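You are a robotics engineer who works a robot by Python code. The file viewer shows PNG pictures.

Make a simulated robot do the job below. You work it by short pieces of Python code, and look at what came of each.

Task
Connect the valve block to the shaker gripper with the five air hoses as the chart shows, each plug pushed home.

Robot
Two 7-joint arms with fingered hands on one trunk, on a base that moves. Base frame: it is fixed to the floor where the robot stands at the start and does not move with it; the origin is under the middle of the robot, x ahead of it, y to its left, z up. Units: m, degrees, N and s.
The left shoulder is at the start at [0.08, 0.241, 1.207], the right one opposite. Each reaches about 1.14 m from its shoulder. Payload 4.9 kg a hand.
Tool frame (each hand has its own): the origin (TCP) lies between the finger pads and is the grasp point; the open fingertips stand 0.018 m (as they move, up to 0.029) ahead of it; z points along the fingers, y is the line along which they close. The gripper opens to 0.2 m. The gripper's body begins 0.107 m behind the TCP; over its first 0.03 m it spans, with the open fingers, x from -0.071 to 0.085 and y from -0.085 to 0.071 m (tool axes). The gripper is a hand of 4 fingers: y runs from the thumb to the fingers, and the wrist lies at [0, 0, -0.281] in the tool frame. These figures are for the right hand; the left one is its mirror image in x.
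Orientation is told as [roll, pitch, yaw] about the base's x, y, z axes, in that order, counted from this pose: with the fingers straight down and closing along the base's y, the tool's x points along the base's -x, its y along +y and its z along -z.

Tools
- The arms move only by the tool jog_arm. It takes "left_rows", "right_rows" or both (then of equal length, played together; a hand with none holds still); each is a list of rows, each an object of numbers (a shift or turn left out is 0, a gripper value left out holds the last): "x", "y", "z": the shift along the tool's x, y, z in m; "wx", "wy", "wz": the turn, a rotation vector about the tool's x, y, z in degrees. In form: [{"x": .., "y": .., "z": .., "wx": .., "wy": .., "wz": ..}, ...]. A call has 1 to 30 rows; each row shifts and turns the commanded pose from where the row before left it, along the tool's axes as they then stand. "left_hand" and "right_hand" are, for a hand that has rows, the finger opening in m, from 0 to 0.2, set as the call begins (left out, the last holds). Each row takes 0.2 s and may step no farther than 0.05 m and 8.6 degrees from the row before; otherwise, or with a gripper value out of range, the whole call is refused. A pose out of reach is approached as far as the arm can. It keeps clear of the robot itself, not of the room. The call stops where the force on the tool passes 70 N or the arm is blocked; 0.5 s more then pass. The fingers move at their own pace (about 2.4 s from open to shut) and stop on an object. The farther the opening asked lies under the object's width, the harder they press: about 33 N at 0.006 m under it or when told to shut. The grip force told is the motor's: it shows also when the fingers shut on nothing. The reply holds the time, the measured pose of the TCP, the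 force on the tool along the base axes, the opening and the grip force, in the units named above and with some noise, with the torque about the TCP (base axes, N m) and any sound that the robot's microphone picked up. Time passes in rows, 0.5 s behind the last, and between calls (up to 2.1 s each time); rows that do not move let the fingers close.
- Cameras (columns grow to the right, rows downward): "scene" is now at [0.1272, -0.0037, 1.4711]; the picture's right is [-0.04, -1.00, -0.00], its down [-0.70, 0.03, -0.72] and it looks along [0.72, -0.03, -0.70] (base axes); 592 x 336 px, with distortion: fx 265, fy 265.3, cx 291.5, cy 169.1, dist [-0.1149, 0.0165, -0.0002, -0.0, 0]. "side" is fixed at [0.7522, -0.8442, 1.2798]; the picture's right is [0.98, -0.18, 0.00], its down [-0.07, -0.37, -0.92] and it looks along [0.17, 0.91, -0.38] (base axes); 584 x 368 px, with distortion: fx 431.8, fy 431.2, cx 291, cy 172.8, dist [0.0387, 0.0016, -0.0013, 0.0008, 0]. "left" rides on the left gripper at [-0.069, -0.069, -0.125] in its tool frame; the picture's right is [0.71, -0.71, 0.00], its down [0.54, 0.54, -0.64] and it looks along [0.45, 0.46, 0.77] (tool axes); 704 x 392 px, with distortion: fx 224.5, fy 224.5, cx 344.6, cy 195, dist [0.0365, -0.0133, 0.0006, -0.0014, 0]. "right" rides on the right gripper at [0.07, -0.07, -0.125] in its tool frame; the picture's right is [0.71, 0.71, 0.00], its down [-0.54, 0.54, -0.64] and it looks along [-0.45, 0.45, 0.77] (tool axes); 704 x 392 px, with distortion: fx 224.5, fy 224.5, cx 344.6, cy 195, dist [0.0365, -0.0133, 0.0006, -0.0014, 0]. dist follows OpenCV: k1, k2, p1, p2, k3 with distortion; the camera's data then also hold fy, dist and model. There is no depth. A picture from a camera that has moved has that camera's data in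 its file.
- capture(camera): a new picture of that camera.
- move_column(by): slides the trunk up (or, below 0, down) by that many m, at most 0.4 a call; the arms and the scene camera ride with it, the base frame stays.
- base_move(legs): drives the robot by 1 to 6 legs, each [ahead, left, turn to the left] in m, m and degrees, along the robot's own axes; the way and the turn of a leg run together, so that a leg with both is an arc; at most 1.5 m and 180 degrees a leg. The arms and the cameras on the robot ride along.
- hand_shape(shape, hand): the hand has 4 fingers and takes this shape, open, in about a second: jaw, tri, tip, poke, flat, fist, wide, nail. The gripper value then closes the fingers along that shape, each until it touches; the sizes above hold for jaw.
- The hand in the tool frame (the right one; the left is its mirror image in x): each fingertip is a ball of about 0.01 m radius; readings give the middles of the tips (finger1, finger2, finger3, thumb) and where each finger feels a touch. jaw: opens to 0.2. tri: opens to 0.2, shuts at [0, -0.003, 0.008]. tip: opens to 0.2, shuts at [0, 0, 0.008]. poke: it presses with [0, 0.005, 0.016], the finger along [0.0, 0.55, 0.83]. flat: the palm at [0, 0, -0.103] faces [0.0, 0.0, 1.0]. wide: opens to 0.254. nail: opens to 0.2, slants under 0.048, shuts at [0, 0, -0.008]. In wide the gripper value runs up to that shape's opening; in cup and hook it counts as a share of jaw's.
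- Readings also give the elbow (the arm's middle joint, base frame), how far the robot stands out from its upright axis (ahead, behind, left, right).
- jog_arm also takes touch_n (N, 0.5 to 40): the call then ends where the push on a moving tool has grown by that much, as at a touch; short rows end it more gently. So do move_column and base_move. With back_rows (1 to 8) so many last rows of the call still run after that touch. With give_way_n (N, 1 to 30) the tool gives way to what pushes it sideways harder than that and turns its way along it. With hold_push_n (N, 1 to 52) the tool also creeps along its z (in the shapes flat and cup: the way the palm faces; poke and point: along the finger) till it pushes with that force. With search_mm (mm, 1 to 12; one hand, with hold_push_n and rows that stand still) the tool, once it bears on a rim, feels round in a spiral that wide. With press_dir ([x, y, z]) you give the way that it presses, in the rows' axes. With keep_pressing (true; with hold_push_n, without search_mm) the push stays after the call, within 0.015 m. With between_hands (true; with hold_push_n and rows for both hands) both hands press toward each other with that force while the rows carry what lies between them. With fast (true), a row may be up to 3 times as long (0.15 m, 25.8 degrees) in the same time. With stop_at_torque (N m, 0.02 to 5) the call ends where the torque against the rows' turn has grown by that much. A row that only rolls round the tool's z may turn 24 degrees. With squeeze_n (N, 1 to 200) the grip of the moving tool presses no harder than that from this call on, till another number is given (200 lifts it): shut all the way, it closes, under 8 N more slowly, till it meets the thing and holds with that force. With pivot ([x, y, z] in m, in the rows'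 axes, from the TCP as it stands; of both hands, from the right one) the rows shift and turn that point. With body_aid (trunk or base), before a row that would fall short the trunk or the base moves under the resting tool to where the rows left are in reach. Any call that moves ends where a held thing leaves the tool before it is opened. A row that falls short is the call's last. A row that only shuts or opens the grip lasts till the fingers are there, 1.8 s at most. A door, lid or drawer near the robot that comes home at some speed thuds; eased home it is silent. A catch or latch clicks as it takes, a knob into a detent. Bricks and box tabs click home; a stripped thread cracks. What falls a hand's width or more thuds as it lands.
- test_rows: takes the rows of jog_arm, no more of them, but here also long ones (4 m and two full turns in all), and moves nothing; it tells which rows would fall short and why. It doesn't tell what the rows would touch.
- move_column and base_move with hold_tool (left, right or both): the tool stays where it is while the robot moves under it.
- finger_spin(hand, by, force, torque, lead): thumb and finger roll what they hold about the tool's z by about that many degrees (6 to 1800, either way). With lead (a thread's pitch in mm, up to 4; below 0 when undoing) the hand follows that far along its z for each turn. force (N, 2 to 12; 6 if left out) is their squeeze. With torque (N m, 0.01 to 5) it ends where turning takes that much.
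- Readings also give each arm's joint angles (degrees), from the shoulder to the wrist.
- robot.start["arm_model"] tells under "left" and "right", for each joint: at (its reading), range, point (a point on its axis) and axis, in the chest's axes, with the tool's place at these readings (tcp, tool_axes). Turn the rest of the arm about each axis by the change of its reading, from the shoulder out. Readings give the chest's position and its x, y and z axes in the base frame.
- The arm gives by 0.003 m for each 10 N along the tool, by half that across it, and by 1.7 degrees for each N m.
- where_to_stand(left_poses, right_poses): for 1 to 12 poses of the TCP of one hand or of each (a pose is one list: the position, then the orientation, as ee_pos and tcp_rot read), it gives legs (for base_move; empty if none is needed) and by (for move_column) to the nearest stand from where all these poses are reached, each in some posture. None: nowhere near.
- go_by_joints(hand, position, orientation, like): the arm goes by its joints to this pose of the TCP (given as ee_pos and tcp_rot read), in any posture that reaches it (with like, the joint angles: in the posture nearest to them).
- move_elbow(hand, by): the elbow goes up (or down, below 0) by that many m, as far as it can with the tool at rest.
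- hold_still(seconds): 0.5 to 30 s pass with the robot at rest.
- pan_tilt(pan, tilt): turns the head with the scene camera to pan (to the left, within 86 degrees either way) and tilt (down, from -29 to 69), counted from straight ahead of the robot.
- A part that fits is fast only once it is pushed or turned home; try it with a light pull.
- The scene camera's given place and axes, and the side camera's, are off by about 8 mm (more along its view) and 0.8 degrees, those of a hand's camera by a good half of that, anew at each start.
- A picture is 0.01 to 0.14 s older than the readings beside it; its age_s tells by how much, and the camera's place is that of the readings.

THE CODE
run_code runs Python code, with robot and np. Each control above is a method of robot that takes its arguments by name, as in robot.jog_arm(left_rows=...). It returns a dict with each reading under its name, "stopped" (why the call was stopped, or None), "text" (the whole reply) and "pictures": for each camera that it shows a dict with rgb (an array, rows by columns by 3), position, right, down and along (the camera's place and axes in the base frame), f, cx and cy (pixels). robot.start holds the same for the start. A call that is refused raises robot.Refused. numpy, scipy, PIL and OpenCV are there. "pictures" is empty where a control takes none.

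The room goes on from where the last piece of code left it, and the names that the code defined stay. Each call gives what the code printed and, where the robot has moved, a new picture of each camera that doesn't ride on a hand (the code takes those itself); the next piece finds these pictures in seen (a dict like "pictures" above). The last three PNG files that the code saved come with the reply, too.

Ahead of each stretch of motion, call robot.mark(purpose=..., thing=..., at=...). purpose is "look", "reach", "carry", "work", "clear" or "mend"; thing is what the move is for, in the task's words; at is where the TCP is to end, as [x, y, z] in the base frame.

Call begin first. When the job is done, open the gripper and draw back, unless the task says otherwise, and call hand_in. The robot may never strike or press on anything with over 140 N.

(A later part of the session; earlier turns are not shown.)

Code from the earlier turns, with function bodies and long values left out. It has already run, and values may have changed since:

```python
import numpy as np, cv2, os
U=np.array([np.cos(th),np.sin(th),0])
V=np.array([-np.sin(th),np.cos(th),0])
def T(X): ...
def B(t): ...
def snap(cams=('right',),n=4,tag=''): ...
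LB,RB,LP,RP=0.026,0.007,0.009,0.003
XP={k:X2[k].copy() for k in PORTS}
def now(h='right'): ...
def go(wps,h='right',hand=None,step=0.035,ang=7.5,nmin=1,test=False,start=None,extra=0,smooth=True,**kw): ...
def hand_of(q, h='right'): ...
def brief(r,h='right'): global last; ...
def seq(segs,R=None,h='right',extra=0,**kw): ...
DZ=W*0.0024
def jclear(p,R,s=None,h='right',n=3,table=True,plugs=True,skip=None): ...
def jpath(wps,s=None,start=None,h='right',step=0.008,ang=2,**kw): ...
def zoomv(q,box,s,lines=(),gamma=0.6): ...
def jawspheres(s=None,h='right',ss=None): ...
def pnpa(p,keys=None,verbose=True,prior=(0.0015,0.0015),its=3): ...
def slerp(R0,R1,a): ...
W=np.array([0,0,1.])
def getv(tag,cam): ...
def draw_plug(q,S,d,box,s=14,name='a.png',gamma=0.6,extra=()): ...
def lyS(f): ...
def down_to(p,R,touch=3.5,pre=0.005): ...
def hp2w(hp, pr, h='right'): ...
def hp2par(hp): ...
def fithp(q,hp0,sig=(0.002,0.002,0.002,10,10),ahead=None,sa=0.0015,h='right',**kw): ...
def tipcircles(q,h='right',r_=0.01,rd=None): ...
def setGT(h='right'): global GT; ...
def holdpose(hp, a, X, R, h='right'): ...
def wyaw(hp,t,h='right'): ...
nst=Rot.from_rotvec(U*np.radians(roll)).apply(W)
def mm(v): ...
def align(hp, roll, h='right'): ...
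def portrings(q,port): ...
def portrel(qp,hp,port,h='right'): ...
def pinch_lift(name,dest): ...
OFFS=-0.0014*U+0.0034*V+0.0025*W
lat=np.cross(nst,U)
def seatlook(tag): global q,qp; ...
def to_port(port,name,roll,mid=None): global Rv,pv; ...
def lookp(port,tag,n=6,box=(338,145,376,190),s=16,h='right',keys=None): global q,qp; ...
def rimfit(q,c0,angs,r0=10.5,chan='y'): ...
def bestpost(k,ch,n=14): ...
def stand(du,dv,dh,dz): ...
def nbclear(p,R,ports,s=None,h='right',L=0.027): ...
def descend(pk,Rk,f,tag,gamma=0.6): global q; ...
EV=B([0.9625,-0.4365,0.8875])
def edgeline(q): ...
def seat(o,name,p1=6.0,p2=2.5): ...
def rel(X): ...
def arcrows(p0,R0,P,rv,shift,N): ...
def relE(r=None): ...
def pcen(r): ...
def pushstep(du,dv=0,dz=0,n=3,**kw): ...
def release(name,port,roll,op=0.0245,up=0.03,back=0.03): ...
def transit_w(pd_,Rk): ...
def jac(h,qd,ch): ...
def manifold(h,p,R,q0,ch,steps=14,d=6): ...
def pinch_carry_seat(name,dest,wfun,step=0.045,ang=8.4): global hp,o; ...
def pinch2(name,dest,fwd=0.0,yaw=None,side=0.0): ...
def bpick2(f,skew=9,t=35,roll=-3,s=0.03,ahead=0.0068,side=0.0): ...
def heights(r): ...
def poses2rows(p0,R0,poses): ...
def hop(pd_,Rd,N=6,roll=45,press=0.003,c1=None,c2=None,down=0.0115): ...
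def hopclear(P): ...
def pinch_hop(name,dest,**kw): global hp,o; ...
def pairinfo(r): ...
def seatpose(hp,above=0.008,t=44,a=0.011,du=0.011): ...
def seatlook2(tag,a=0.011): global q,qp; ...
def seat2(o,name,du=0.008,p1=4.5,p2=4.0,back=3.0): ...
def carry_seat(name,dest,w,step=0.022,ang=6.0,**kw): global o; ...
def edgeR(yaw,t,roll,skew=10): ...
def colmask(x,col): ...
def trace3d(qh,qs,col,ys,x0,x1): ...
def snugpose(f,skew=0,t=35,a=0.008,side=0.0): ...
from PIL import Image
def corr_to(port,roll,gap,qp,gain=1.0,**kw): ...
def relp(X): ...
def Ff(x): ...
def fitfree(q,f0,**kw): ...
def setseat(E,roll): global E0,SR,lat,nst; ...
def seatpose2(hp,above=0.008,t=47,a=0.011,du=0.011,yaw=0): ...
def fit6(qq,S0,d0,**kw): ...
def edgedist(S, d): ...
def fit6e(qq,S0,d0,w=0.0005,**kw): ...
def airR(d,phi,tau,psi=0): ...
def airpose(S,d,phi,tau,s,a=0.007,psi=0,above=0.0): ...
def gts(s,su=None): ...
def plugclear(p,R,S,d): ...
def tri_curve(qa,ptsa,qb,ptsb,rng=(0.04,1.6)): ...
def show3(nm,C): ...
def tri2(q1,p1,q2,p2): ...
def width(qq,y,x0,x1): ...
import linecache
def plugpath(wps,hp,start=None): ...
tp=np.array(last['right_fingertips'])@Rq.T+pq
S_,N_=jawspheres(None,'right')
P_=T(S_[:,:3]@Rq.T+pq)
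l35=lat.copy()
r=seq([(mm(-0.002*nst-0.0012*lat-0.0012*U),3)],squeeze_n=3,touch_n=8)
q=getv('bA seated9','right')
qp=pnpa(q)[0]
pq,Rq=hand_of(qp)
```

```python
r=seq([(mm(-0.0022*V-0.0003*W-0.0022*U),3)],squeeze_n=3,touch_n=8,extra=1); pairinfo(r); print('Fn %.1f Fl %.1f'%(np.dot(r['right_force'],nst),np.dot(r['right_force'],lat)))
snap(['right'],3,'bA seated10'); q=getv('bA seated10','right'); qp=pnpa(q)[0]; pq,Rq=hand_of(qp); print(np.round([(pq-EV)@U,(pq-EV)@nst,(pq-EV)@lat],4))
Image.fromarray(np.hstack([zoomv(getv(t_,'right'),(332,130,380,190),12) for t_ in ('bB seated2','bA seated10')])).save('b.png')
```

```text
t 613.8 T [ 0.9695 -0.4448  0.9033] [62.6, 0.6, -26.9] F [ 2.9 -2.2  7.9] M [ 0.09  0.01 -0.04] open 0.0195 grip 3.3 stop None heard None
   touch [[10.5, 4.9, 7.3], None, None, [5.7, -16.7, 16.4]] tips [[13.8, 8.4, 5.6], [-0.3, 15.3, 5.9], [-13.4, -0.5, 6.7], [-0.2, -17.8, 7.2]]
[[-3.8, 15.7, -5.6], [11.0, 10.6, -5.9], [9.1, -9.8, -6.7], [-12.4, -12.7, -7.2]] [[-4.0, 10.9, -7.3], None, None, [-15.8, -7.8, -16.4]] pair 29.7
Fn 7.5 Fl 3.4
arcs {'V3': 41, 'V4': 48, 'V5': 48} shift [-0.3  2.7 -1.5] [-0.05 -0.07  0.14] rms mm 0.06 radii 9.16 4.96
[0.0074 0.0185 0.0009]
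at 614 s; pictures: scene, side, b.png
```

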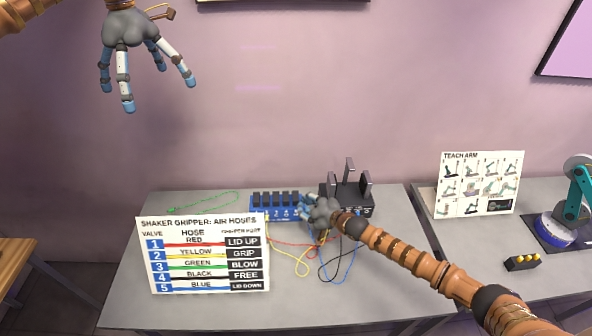

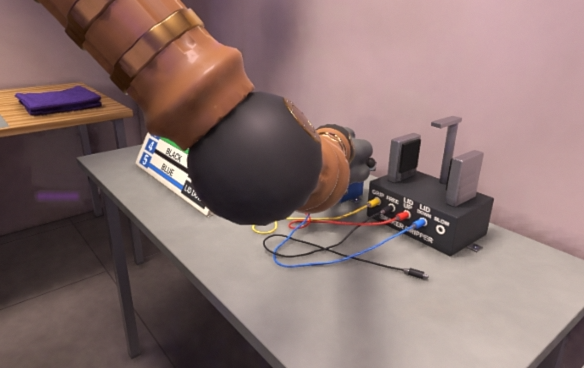

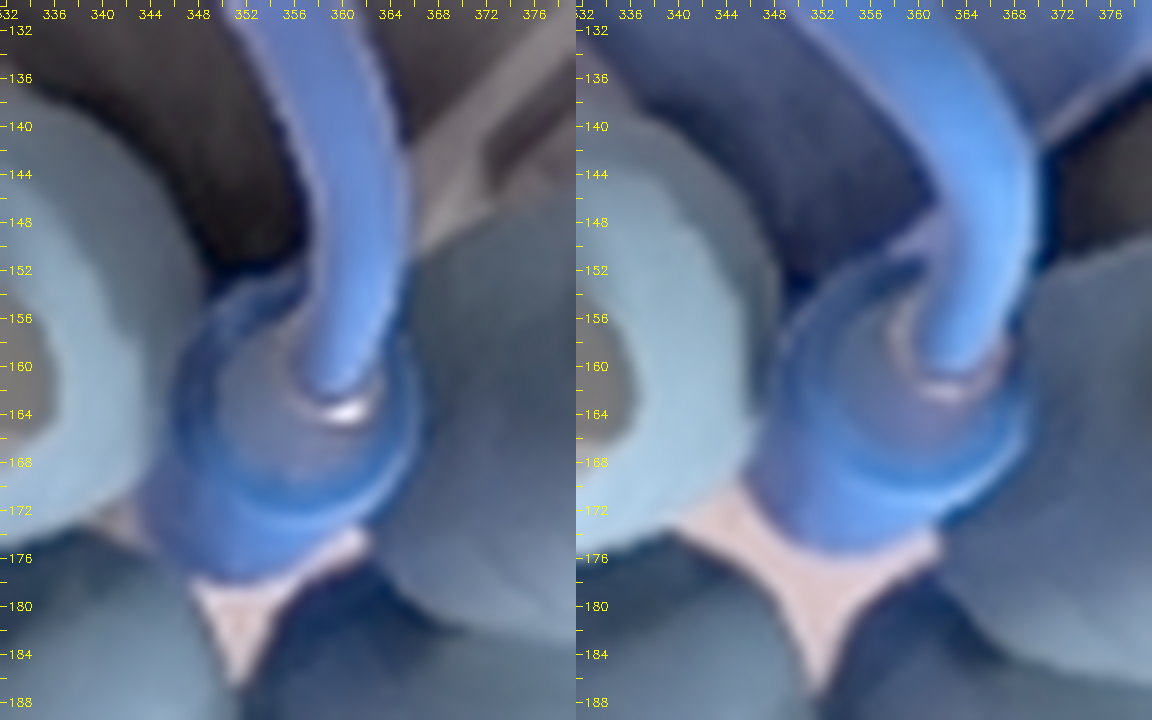

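```python
r=seq([((0,0,0),3)],right_hand=0.008,squeeze_n=18); pairinfo(r); print('Fn %.1f Fl %.1f'%(np.dot(r['right_force'],nst),np.dot(r['right_force'],lat)))
snap(['right'],3,'bA seated11'); q=getv('bA seated11','right'); qp=pnpa(q)[0]; pq,Rq=hand_of(qp); print(np.round([(pq-EV)@U,(pq-EV)@nst,(pq-EV)@lat],4))
Image.fromarray(np.hstack([zoomv(getv(t_,'right'),(332,130,380,190),12) for t_ in ('bB seated3','bA seated11')])).save('b.png')
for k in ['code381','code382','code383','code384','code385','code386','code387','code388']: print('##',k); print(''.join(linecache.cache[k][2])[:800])
```

```text
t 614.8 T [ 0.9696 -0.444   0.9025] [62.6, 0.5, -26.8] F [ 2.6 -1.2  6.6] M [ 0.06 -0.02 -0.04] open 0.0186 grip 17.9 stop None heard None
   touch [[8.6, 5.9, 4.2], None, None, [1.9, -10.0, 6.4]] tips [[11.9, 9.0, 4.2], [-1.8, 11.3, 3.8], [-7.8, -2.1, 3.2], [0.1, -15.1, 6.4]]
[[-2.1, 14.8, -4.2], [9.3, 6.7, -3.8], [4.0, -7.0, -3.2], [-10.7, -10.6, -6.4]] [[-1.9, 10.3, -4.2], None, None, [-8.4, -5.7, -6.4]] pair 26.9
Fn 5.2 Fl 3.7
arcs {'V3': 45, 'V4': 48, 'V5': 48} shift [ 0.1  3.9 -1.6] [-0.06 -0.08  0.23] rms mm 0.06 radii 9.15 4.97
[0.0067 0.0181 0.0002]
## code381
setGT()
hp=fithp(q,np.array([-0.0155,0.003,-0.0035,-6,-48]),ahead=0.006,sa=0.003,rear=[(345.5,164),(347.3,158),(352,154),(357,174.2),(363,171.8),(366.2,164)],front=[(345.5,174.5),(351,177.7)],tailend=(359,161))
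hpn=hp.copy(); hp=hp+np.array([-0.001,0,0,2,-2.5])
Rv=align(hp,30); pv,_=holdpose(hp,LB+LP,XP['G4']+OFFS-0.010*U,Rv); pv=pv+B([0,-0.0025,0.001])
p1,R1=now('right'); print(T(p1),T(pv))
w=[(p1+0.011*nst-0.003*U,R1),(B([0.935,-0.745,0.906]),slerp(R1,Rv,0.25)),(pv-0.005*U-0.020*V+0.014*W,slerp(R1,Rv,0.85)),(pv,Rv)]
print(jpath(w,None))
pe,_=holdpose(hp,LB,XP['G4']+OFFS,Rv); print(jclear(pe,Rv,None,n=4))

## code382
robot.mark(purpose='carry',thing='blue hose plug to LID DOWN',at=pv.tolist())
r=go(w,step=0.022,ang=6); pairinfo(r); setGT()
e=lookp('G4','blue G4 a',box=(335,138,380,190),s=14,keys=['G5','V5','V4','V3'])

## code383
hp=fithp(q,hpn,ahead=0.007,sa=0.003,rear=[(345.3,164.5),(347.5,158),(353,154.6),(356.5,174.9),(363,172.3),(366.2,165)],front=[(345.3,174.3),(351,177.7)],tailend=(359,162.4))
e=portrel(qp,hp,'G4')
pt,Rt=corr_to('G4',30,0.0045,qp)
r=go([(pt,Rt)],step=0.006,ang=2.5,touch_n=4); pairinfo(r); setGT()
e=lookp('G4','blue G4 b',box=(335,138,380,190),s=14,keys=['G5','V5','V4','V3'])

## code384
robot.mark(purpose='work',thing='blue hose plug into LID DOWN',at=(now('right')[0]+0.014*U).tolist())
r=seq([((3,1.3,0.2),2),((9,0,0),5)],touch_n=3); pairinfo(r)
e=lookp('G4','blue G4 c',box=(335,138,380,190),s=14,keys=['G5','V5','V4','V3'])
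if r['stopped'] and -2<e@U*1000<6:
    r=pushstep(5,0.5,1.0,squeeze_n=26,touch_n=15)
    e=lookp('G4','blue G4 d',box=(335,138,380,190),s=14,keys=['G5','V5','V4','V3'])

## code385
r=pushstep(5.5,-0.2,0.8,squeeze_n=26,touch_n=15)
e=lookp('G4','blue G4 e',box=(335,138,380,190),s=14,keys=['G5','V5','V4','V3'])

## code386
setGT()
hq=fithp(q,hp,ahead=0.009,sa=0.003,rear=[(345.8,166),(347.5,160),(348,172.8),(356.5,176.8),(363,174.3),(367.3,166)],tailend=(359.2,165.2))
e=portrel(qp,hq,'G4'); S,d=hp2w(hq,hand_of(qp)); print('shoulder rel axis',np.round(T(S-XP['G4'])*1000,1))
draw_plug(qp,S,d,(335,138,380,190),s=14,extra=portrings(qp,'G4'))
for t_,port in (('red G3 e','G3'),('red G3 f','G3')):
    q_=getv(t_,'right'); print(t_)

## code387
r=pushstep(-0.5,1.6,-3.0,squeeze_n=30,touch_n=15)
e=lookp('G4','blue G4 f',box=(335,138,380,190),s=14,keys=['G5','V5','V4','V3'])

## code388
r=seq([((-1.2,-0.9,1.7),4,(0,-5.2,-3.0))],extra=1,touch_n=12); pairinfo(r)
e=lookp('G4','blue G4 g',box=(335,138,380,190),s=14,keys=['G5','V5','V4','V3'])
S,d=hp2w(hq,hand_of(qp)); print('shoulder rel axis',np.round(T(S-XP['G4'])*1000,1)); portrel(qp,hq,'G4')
at 615 s; pictures: scene, side, b.png
```

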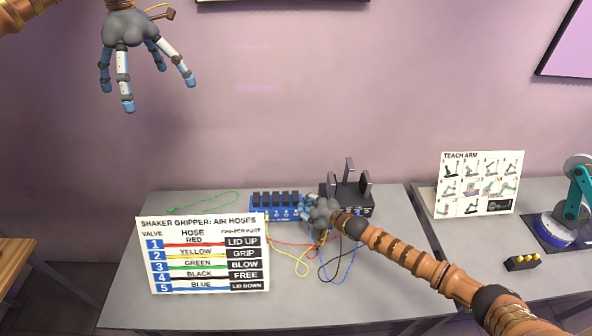

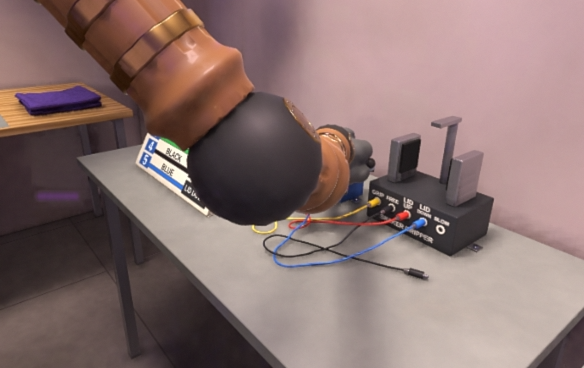

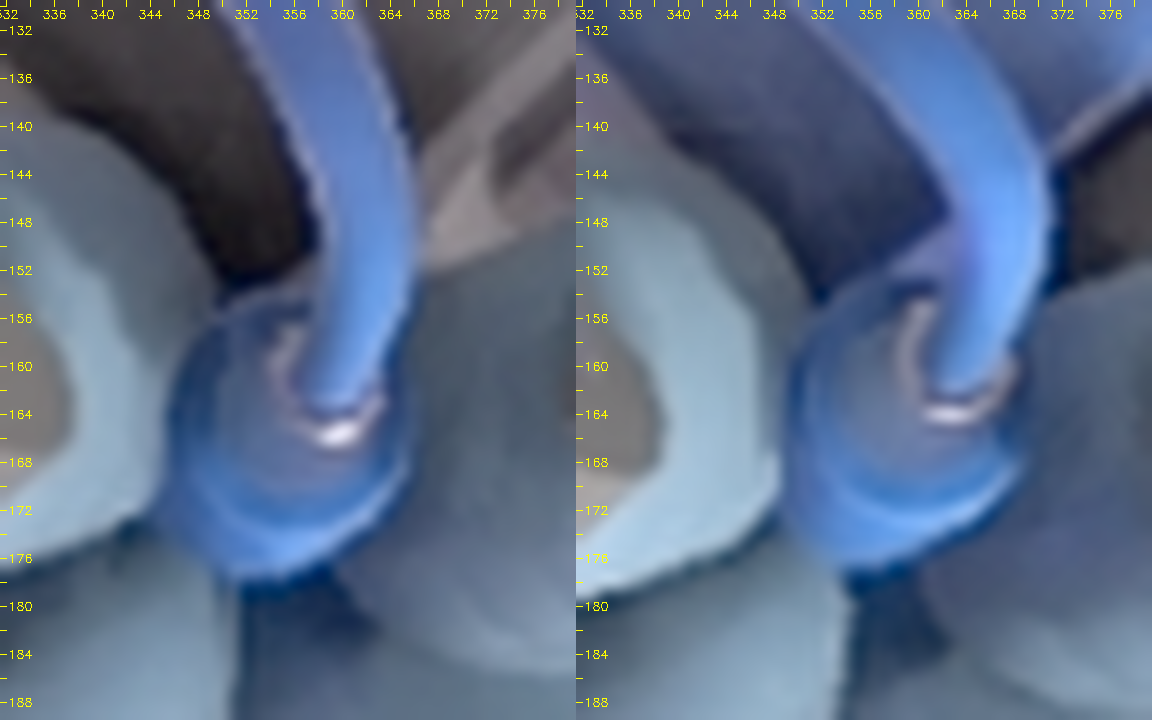

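```python
setGT()
hp=fithp(q,np.array([-0.0155,0.004,-0.0035,-6,-48]),ahead=0.007,sa=0.003,rear=[(350,162.5),(352,156.5),(356,153.3),(360,173),(366,170.8),(370.2,162.5),(353,170)],front=[(349,171),(351,175),(355,177)],tailend=(363,159.5))
Rv=align(hp,30); pv,_=holdpose(hp,LB+LP,XP['V5']+OFFS-0.010*U,Rv)
robot.mark(purpose='carry',thing='second blue hose plug to valve 5',at=pv.tolist())
r=seq([(mm(0.003*nst+0.001*V+0.001*U),2),(mm(0.007*nst-0.002*U),2)]); pairinfo(r)
snap(['right'],3,'bA lifted12'); q=getv('bA lifted12','right')
Image.fromarray(zoomv(q,(332,130,380,190),14)).save('b.png')
```

```text
hp [-15.8   5.4  -2.6  -3.5 -48.3] sd [0.9 0.1 1.4 1.1 0.6] | pinch ahead of shoulder 8.4, axis below tip line 5.2 | world yaw 4.7 pitch 2.5 rms 0.31
t 616.1 T [ 0.9672 -0.4493  0.9078] [62.4, 0.5, -26.9] F [-0.5  0.1 -0.2] M [-0.01 -0.   -0.01] open 0.0177 grip 12.5 stop None heard None
   touch [[9.5, 4.7, 5.8], None, None, [1.7, -10.9, 6.1]] tips [[12.7, 8.6, 5.8], [-1.8, 11.3, 3.8], [-8.0, -2.7, 2.3], [-0.2, -16.2, 7.1]]
[[-2.9, 15.1, -5.8], [9.3, 6.7, -3.8], [3.7, -7.6, -2.3], [-11.3, -11.6, -7.1]] [[-3.4, 10.0, -5.8], None, None, [-8.9, -6.5, -6.1]] pair 28.0
at 616 s; pictures: scene, side, b.png
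```

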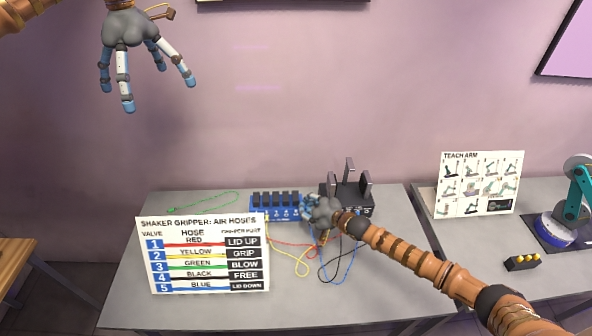

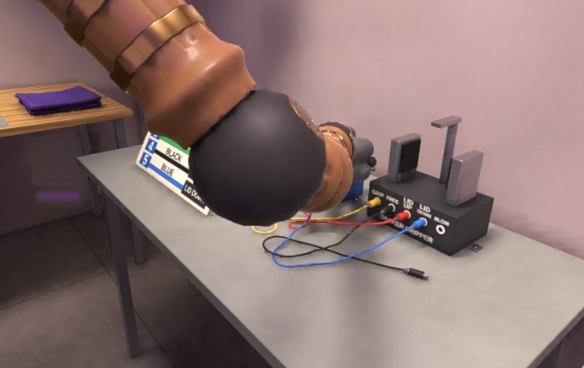

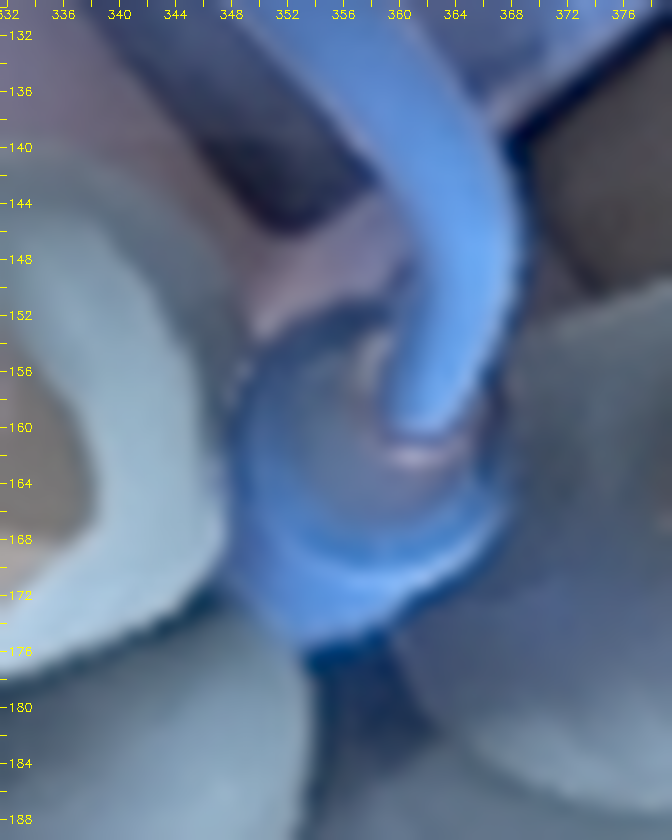

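```python
setGT()
hp=fithp(q,hp,ahead=0.008,sa=0.003,rear=[(348,161),(350,155),(354,151.5),(358.5,171.3),(364.5,169.3),(368.5,161),(351,168)],front=[(348,170.5),(350.5,174),(354,175.6)],tailend=(361.3,157.5))
draw_plug(q,*hp2w(hp,hand_of(q)),(335,138,380,190),s=14)
for roll in (30,20,40):
    Rv=align(hp,roll); pe,_=holdpose(hp,LB,XP['V5']+OFFS,Rv); print(roll,jclear(pe,Rv,None,n=4))
Rv=align(hp,30); pv,_=holdpose(hp,LB+LP,XP['V5']+OFFS-0.010*U,Rv)
p1,R1=now('right'); print(T(p1),T(pv))
w=[(B([0.950,-0.451,0.911]),slerp(R1,Rv,0.1)),(B([0.925,-0.443,0.900]),slerp(R1,Rv,0.4)),(pv-0.005*U-0.008*V+0.014*W,slerp(R1,Rv,0.85)),(pv,Rv)]
print(jpath(w,None),plugpath(w,hp)); go(w,test=True)
```

```text
hp [-17.5   4.2  -2.1  -3.5 -48.6] sd [0.9 0.1 1.4 1.2 0.6] | pinch ahead of shoulder 10.2, axis below tip line 4.9 | world yaw 5.1 pitch 2.0 rms 0.35
30 [(-1.7, 'valve', 'UL2'), (13.5, 'sol5', 'UL2'), (23.6, 'table', 'LR0'), (26.2, 'sol4', 'UL1')]
20 [(-1.7, 'valve', 'UL2'), (13.5, 'sol5', 'UL2'), (21.1, 'sol4', 'UL1'), (31.3, 'table', 'LR1')]
40 [(-1.7, 'valve', 'UL2'), (13.6, 'sol5', 'UL1'), (15.5, 'table', 'LR0'), (26.1, 'base', 'UR0')]
[ 0.9651 -0.4502  0.9088] [ 0.9262 -0.4142  0.8602]
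[(6.9, 'valve', 'LR2', 0.08), (13.9, 'sol5', 'LL2', 0.08), (23.6, 'table', 'LR0', 1.0), (27.0, 'base', 'UR1', 0.08), (33.6, 'jawL', 'UR0', 0.08)] [(0.00498657524548479, 'valve', 0.25), (0.005190584878772106, 'valve', 0.33)]
3 every row is in reach
right fingertips at the last pose, as now bent (base frame): [[1.006, 0.093, 0.861], [1.019, 0.086, 0.866], [1.02, 0.075, 0.856], [1.013, 0.075, 0.842]]
at 616 s; pictures: scene, side, a.png
```

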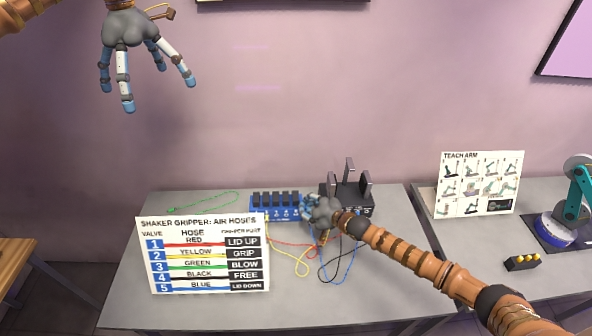

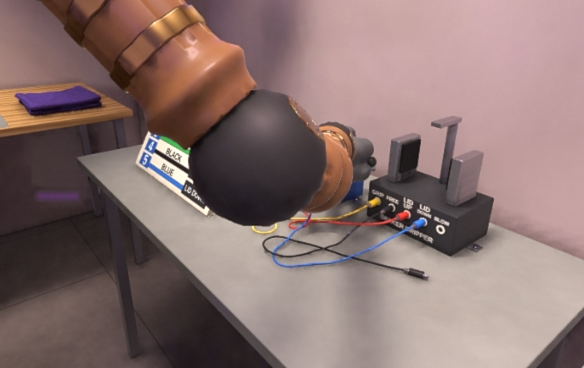

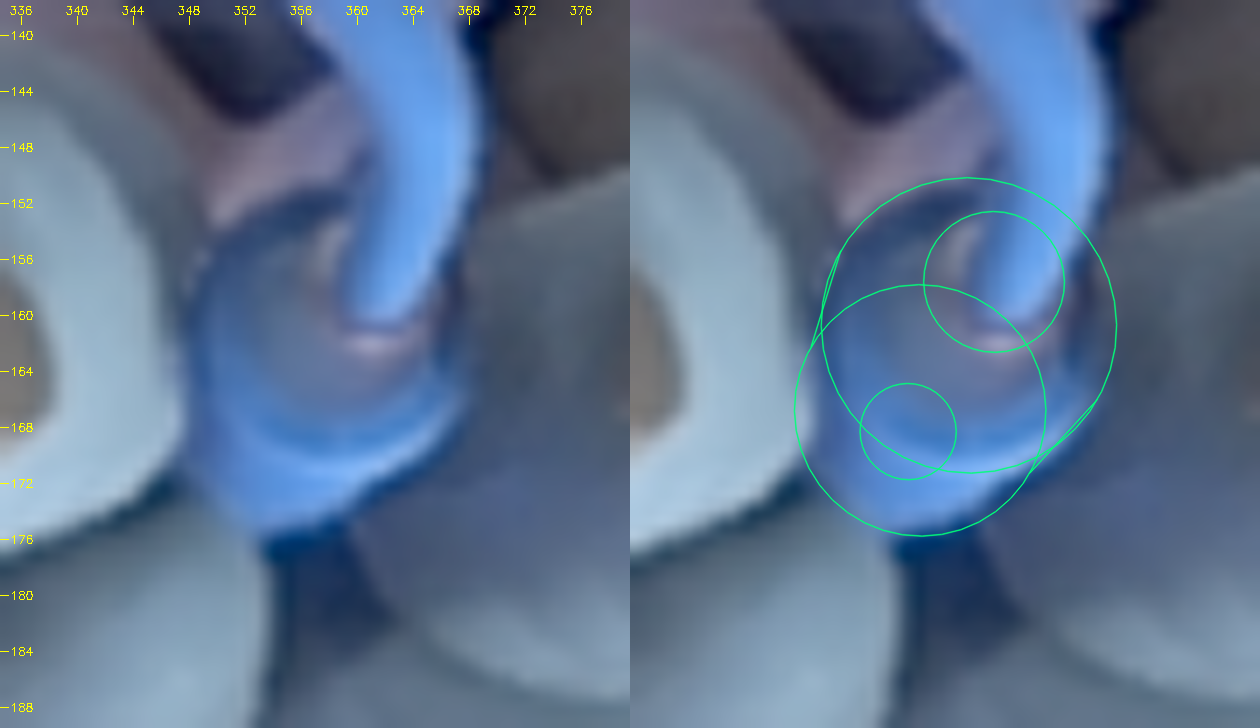

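```python
w=[(B([0.948,-0.452,0.912]),slerp(R1,Rv,0.1)),(B([0.921,-0.443,0.900]),slerp(R1,Rv,0.4)),(pv-0.006*U-0.008*V+0.014*W,slerp(R1,Rv,0.85)),(pv,Rv)]
print(jpath(w,None),plugpath(w,hp))
r=go(w,step=0.018,ang=5); pairinfo(r); setGT()
e=lookp('V5','blue V5 a',box=(335,138,380,190),s=14,keys=['V4','V3'])
```

```text
[(7.3, 'valve', 'LR2', 0.08), (14.1, 'sol5', 'LL2', 0.08), (23.6, 'table', 'LR0', 1.0), (27.1, 'base', 'UR1', 0.08), (33.0, 'jawL', 'UR0', 0.08)] [(0.0057295328140674, 'valve', 0.04), (0.006869428099215555, 'valve', 0.08)]
t 618.0 stop None | T [ 0.9262 -0.4108  0.8594] rpy [55.9, -6.6, -31.5] F [ 0.1  0.5 -0.1] M [-0.04 -0.    0.06] open 0.0176 grip 12.3 q [60.3, 28.8, -101.3, 89.6, 5.0, -30.6, 20.2] elb [ 0.38 -0.76  1.09] {'right_touch': [[0.0093, 0.0043, 0.0062], None, None, [0.0017, -0.0099, 0.0062]], "right joints allow a turn about the tool's z of": [200.0, -300.0]}
 settled [ 0.925  -0.4121  0.8606] err [-1.2  2.1  0.4] [ 0.14 -0.08  0.21]
[[-2.9, 14.4, -5.2], [8.6, 5.7, -4.3], [3.7, -7.6, -2.3], [-11.8, -11.7, -6.5]] [[-3.5, 9.6, -6.2], None, None, [-8.2, -5.8, -6.2]] pair 27.5
arcs {'V4': 19, 'V3': 48} shift [-1.1  3.6 -2.9] [0.02 0.01 0.03] rms mm 0.12 radii 9.18 4.96
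tip rel port: depth -12.9 v 3.3 z 0.6 | yaw 0.4 pitch -0.2
at 618 s; pictures: scene, side, a.png
```

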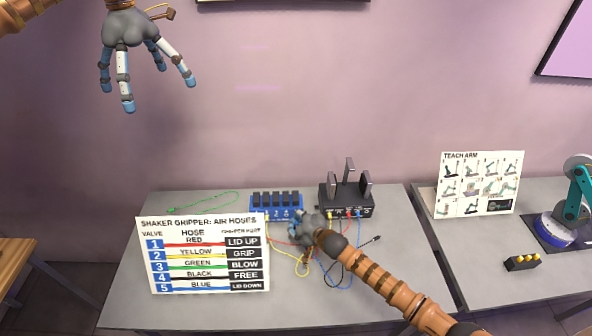

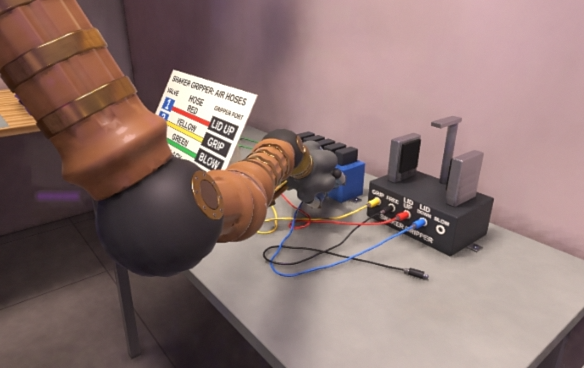

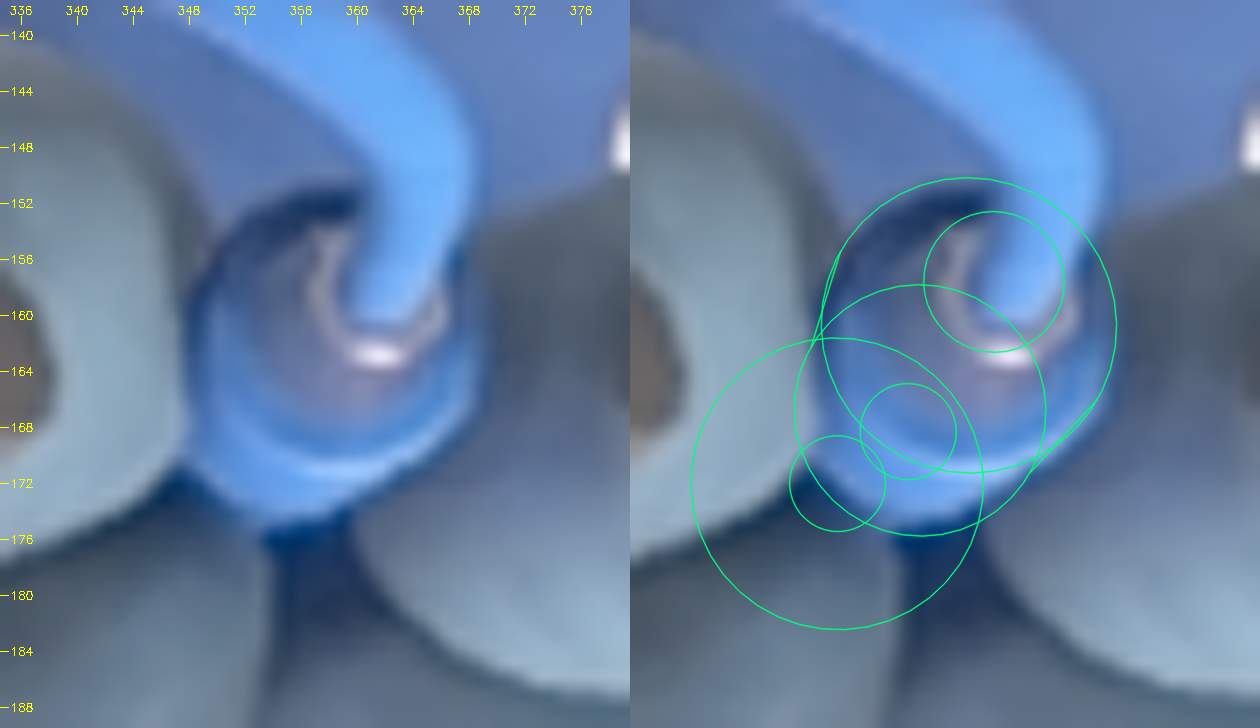

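```python
hp=fithp(q,hp,ahead=0.009,sa=0.003,rear=[(347.8,161),(349.8,155),(353.5,151.7),(358.5,150.5),(358.5,171.6),(364.7,169.7),(369,161.5),(351,168.2)],front=[(348,170.5),(350.5,173.7),(354,175.3)],tailend=(361.5,158.3))
e=portrel(qp,hp,'V5')
pt,Rt=corr_to('V5',30,0.0045,qp)
r=go([(pt,Rt)],step=0.006,ang=2.5,touch_n=4); pairinfo(r); setGT()
e=lookp('V5','blue V5 b',box=(335,138,380,190),s=14,keys=['V4','V3'])
Image.fromarray(cv2.resize(q['rgb'],None,fx=2,fy=2,interpolation=cv2.INTER_CUBIC)).save('b.png')
```

```text
hp [-18.8   4.1   0.4  -4.2 -50.1] sd [0.8 0.1 1.3 1.2 0.6] | pinch ahead of shoulder 12.3, axis below tip line 4.8 | world yaw 0.7 pitch -1.4 rms 0.33
tip rel port: depth -15.7 v 3.1 z 0.1 | yaw 0.9 pitch -1.7
move [10.7 -2.7 -0.8] [ 0.1 -1.7 -0.9] [(9.6, 'valve', 'UL2'), (21.9, 'table', 'LR0'), (25.2, 'sol5', 'UL2')]
t 619.4 stop None | T [ 0.9369 -0.4133  0.8565] rpy [57.1, -7.2, -32.4] F [ 0.8 -0.7 -0.5] M [ 0.02 -0.   -0.02] open 0.018 grip 12.4 q [58.8, 27.8, -98.9, 87.7, 3.3, -29.2, 20.4] elb [ 0.39 -0.75  1.09] {'right_touch': [[0.0085, 0.0051, 0.0054], None, None, [0.0018, -0.01, 0.0061]], "right joints allow a turn about the tool's z of": [200.0, -300.0]}
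 settled [ 0.9366 -0.4144  0.8573] err [ 0.9  0.4 -2.5] [-0.21  0.5   0.06]
[[-2.5, 15.5, -5.2], [10.0, 5.7, -5.3], [3.7, -7.6, -2.3], [-11.8, -11.7, -6.5]] [[-2.4, 9.6, -5.4], None, None, [-8.3, -5.8, -6.1]] pair 28.7
arcs {'V4': 22, 'V3': 48} shift [-0.8  2.9 -1.6] [0.01 0.01 0.03] rms mm 0.07 radii 9.18 4.91
tip rel port: depth -3.5 v -0.3 z -1.4 | yaw 0.1 pitch -0.5
at 619 s; pictures: scene, side, a.png, b.png
```

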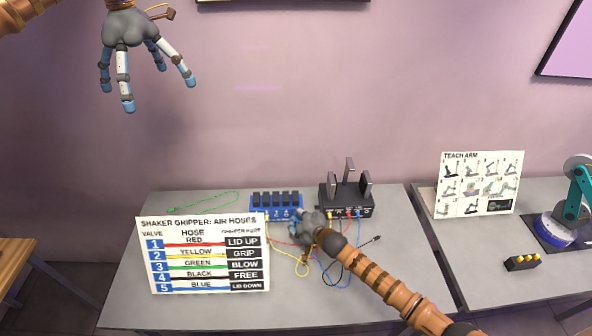

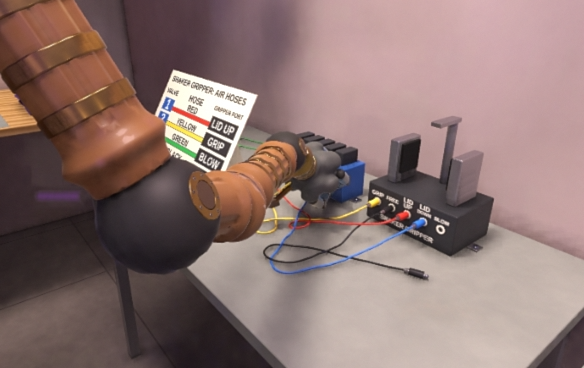

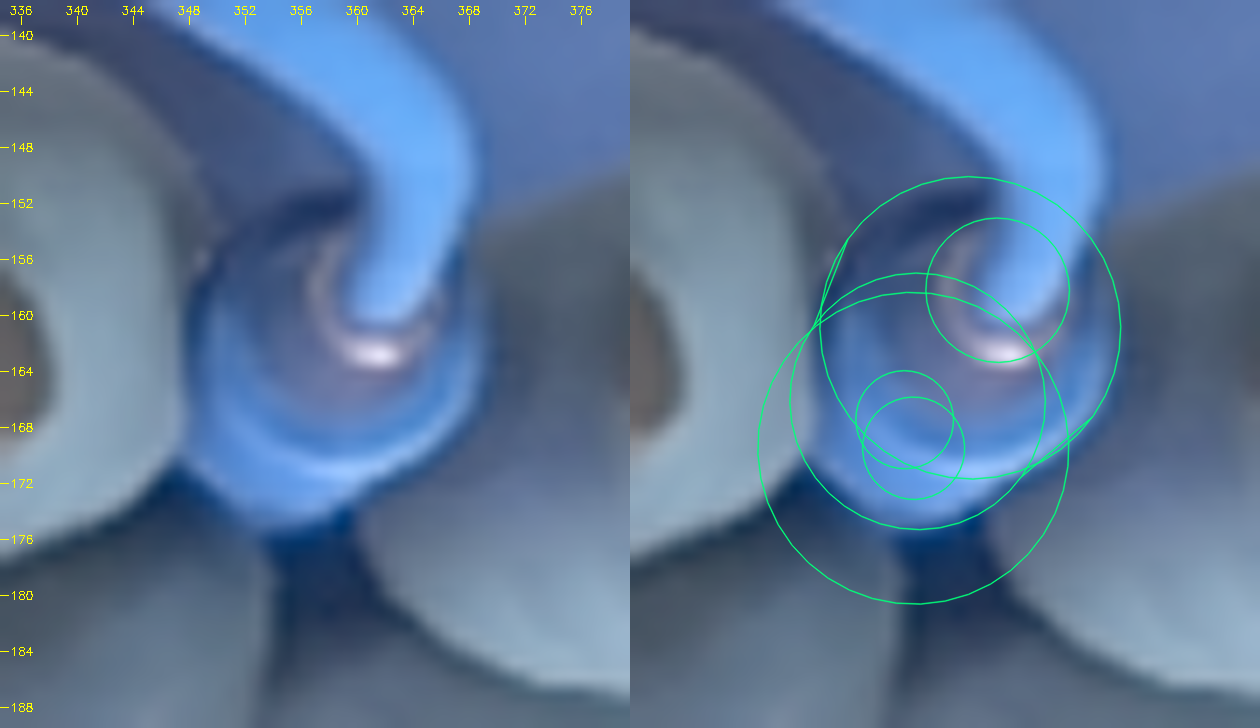

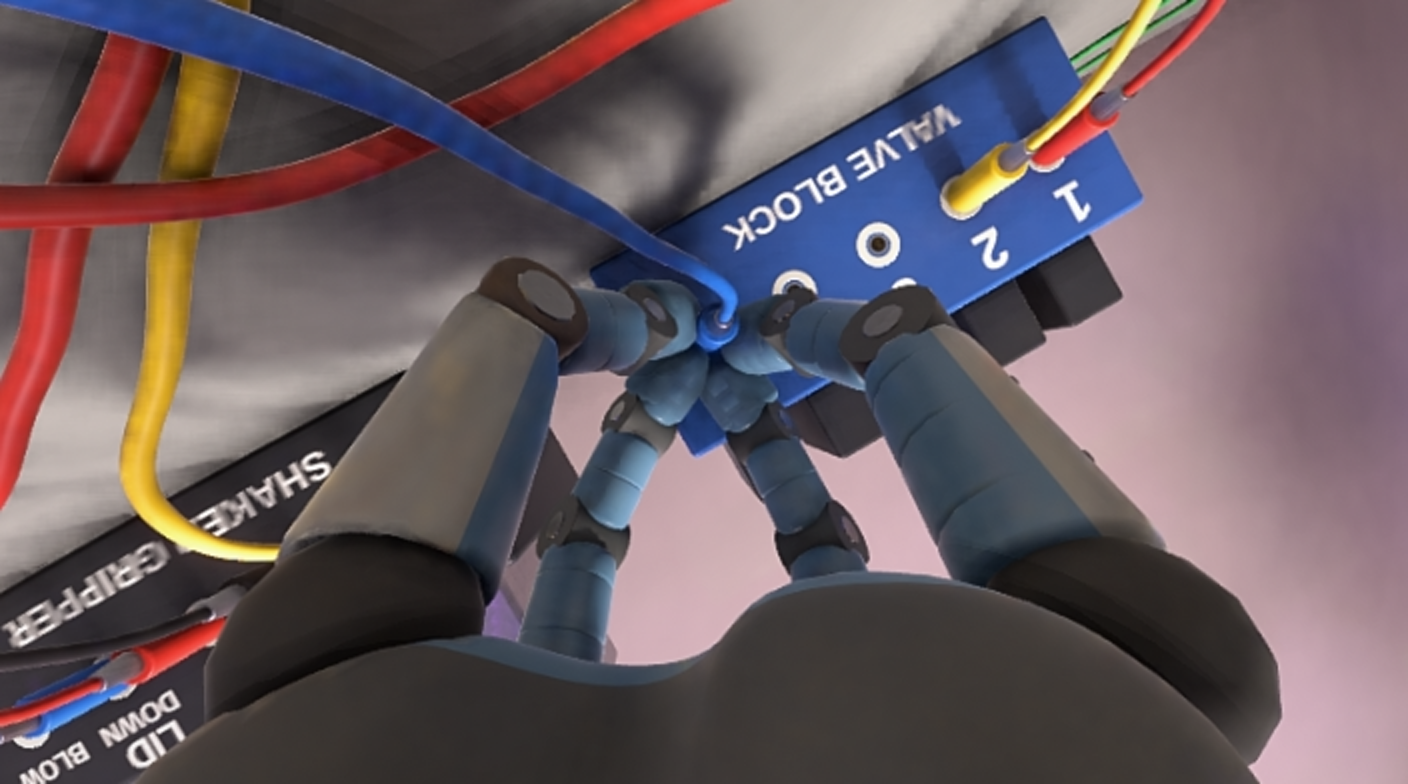

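```python
robot.mark(purpose='work',thing='second blue hose plug into valve 5',at=(now('right')[0]+0.012*U).tolist())
r=seq([((1,0.3,1.5),2),((9,0,0),5)],touch_n=3); pairinfo(r)
e=lookp('V5','blue V5 c',box=(335,138,380,190),s=14,keys=['V4','V3'])
```

```text
t 621.2 T [ 0.9435 -0.4149  0.8607] [57.7, -7.1, -32.5] F [-0.5  0.4 -0.7] M [0.   0.02 0.06] open 0.0176 grip 11.6 stop stopped in row 7 (right hand): the force on the tool changed by as much as was asked; the commanded pose now lies on the row's line, as far along as the tool got heard None
   touch [[8.6, 3.9, 5.8], None, None, [2.3, -10.7, 6.1]] tips [[13.4, 8.2, 4.9], [-2.2, 10.2, 3.9], [-8.0, -2.7, 2.3], [-0.2, -16.5, 6.9]]
[[-3.7, 15.3, -4.9], [8.8, 5.7, -3.9], [3.7, -7.6, -2.3], [-11.5, -11.8, -6.9]] [[-3.3, 8.8, -5.8], None, None, [-9.2, -5.9, -6.1]] pair 28.3
arcs {'V4': 33, 'V3': 48} shift [ 0.1  3.7 -2.4] [0.01 0.   0.02] rms mm 0.26 radii 9.19 4.97
tip rel port: depth 2.8 v -0.4 z 2.0 | yaw 0.1 pitch 0.0
at 621 s; pictures: scene, side, a.png
```

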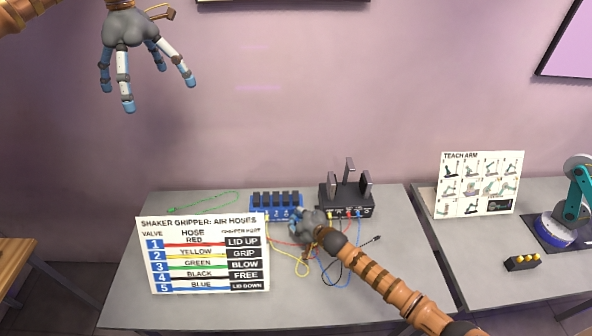

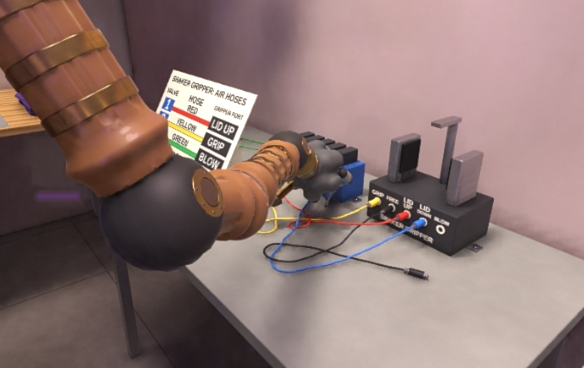

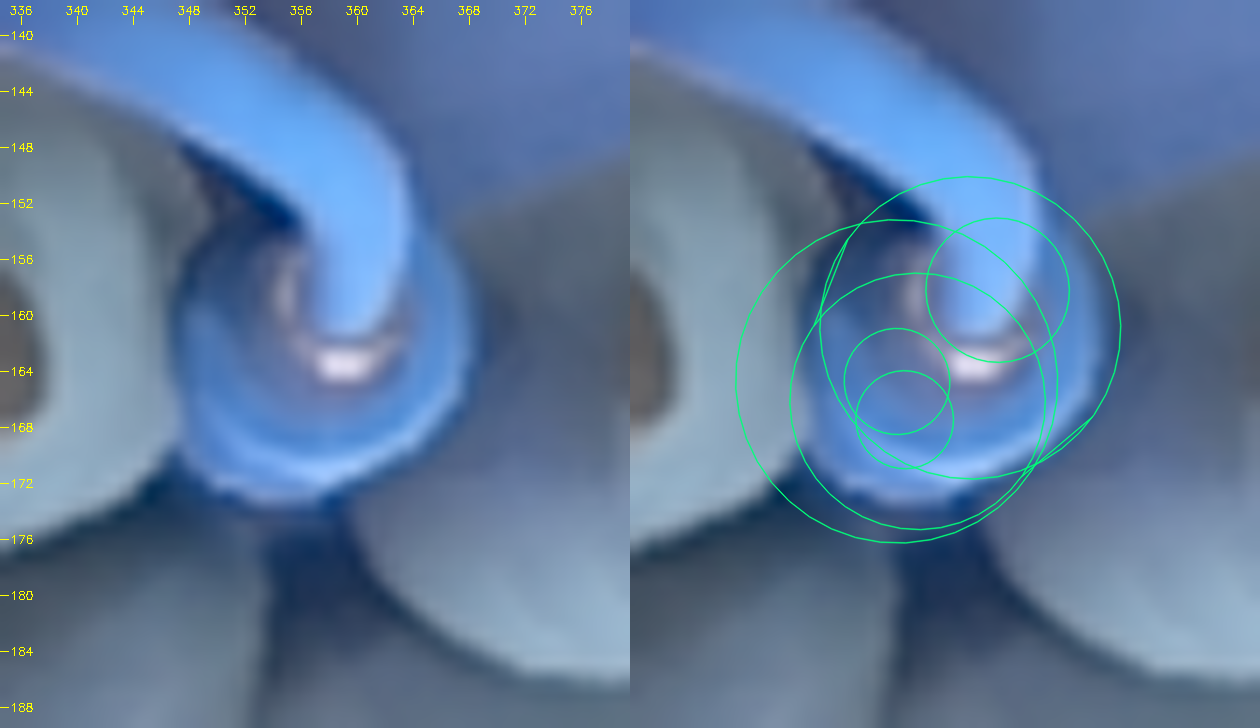

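```python
r=pushstep(4.5,0.4,-1.8,squeeze_n=26,touch_n=15)
e=lookp('V5','blue V5 d',box=(335,138,380,190),s=14,keys=['V4','V3'])
```

```text
t 622.5 T [ 0.945  -0.4131  0.8587] [57.9, -7.1, -32.4] F [-9.4 -0.2  3.8] M [ 0.03 -0.07  0.07] open 0.0179 grip 26.0 stop None heard None
   touch [[7.9, 5.2, 5.9], None, None, [2.3, -9.7, 6.3]] tips [[12.7, 8.3, 5.7], [-1.7, 9.0, 2.6], [-5.5, -4.1, 1.6], [-0.1, -16.3, 6.2]]
    [[-3.1, 14.8, -5.7], [7.6, 5.2, -2.6], [1.0, -6.8, -1.6], [-11.5, -11.6, -6.2]] [[-1.9, 9.3, -5.9], None, None, [-8.5, -5.2, -6.3]]
arcs {'V4': 34, 'V3': 48} shift [-0.1  2.7 -3.3] [ 0.01 -0.01  0.02] rms mm 0.27 radii 9.17 4.96
tip rel port: depth 4.5 v 0.5 z 1.4 | yaw 0.3 pitch 0.1
at 622 s; pictures: scene, side, a.png
```

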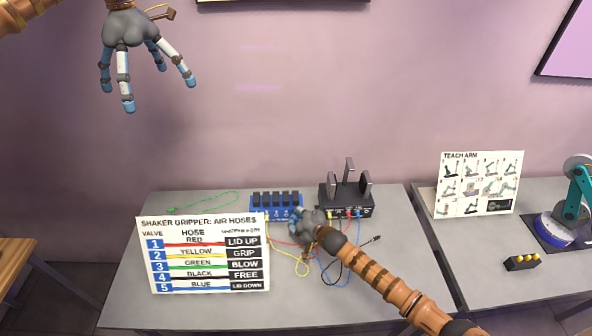

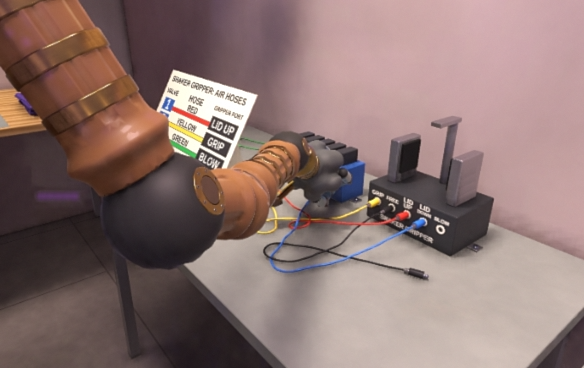

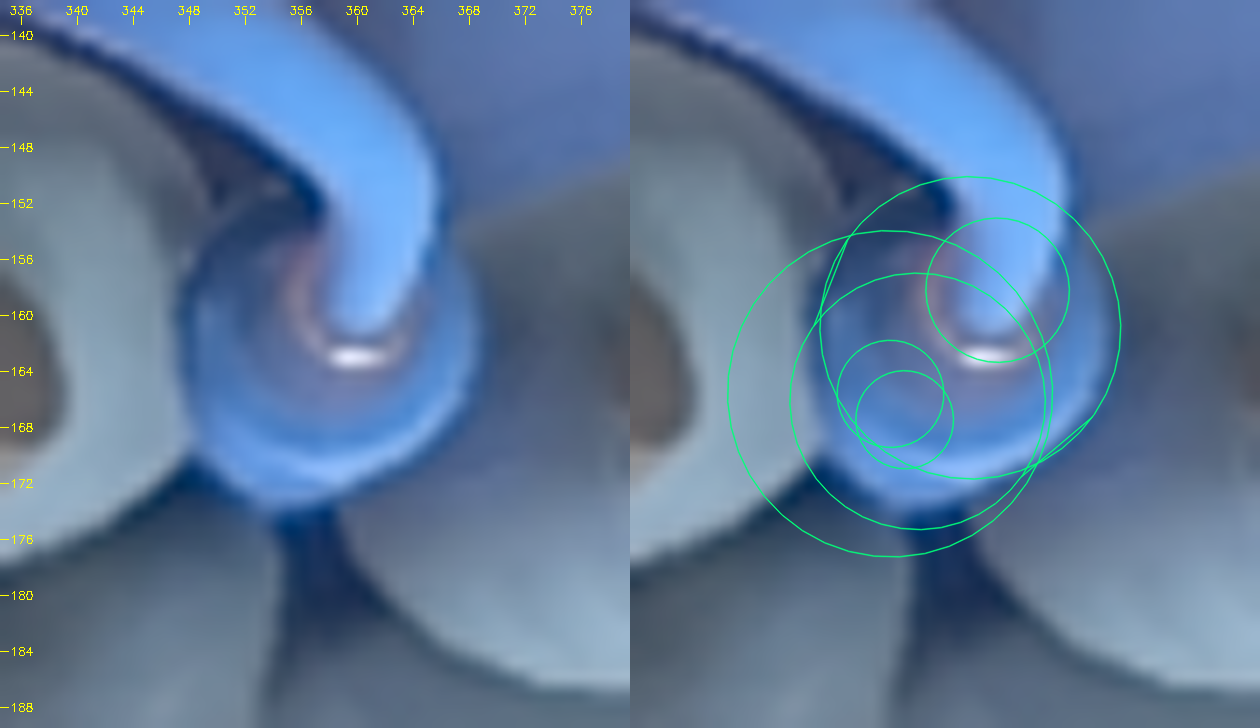

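```python
r=pushstep(4.5,-0.3,-0.8,squeeze_n=26,touch_n=12)
e=lookp('V5','blue V5 e',box=(335,138,380,190),s=14,keys=['V4','V3'])
```

```text
t 623.5 T [ 0.946  -0.4129  0.8619] [58.0, -7.0, -32.3] F [-20.1  -2.1   7.2] M [ 0.06 -0.16  0.08] open 0.0179 grip 26.4 stop None heard None
   touch [None, None, None, [1.8, -10.4, 6.1]] tips [[12.7, 8.3, 5.7], [-0.6, 7.5, 2.8], [-5.5, -4.1, 1.6], [-0.1, -16.3, 6.2]]
    [[-3.1, 14.8, -5.7], [5.7, 4.9, -2.8], [1.0, -6.8, -1.6], [-11.5, -11.6, -6.2]] [None, None, None, [-8.6, -6.1, -6.1]]
arcs {'V4': 34, 'V3': 48} shift [-1.9  3.3 -1.7] [0.01 0.   0.09] rms mm 0.08 radii 9.18 4.92
tip rel port: depth 5.7 v 0.9 z 2.0 | yaw 0.3 pitch 0.2
at 624 s; pictures: scene, side, a.png
```

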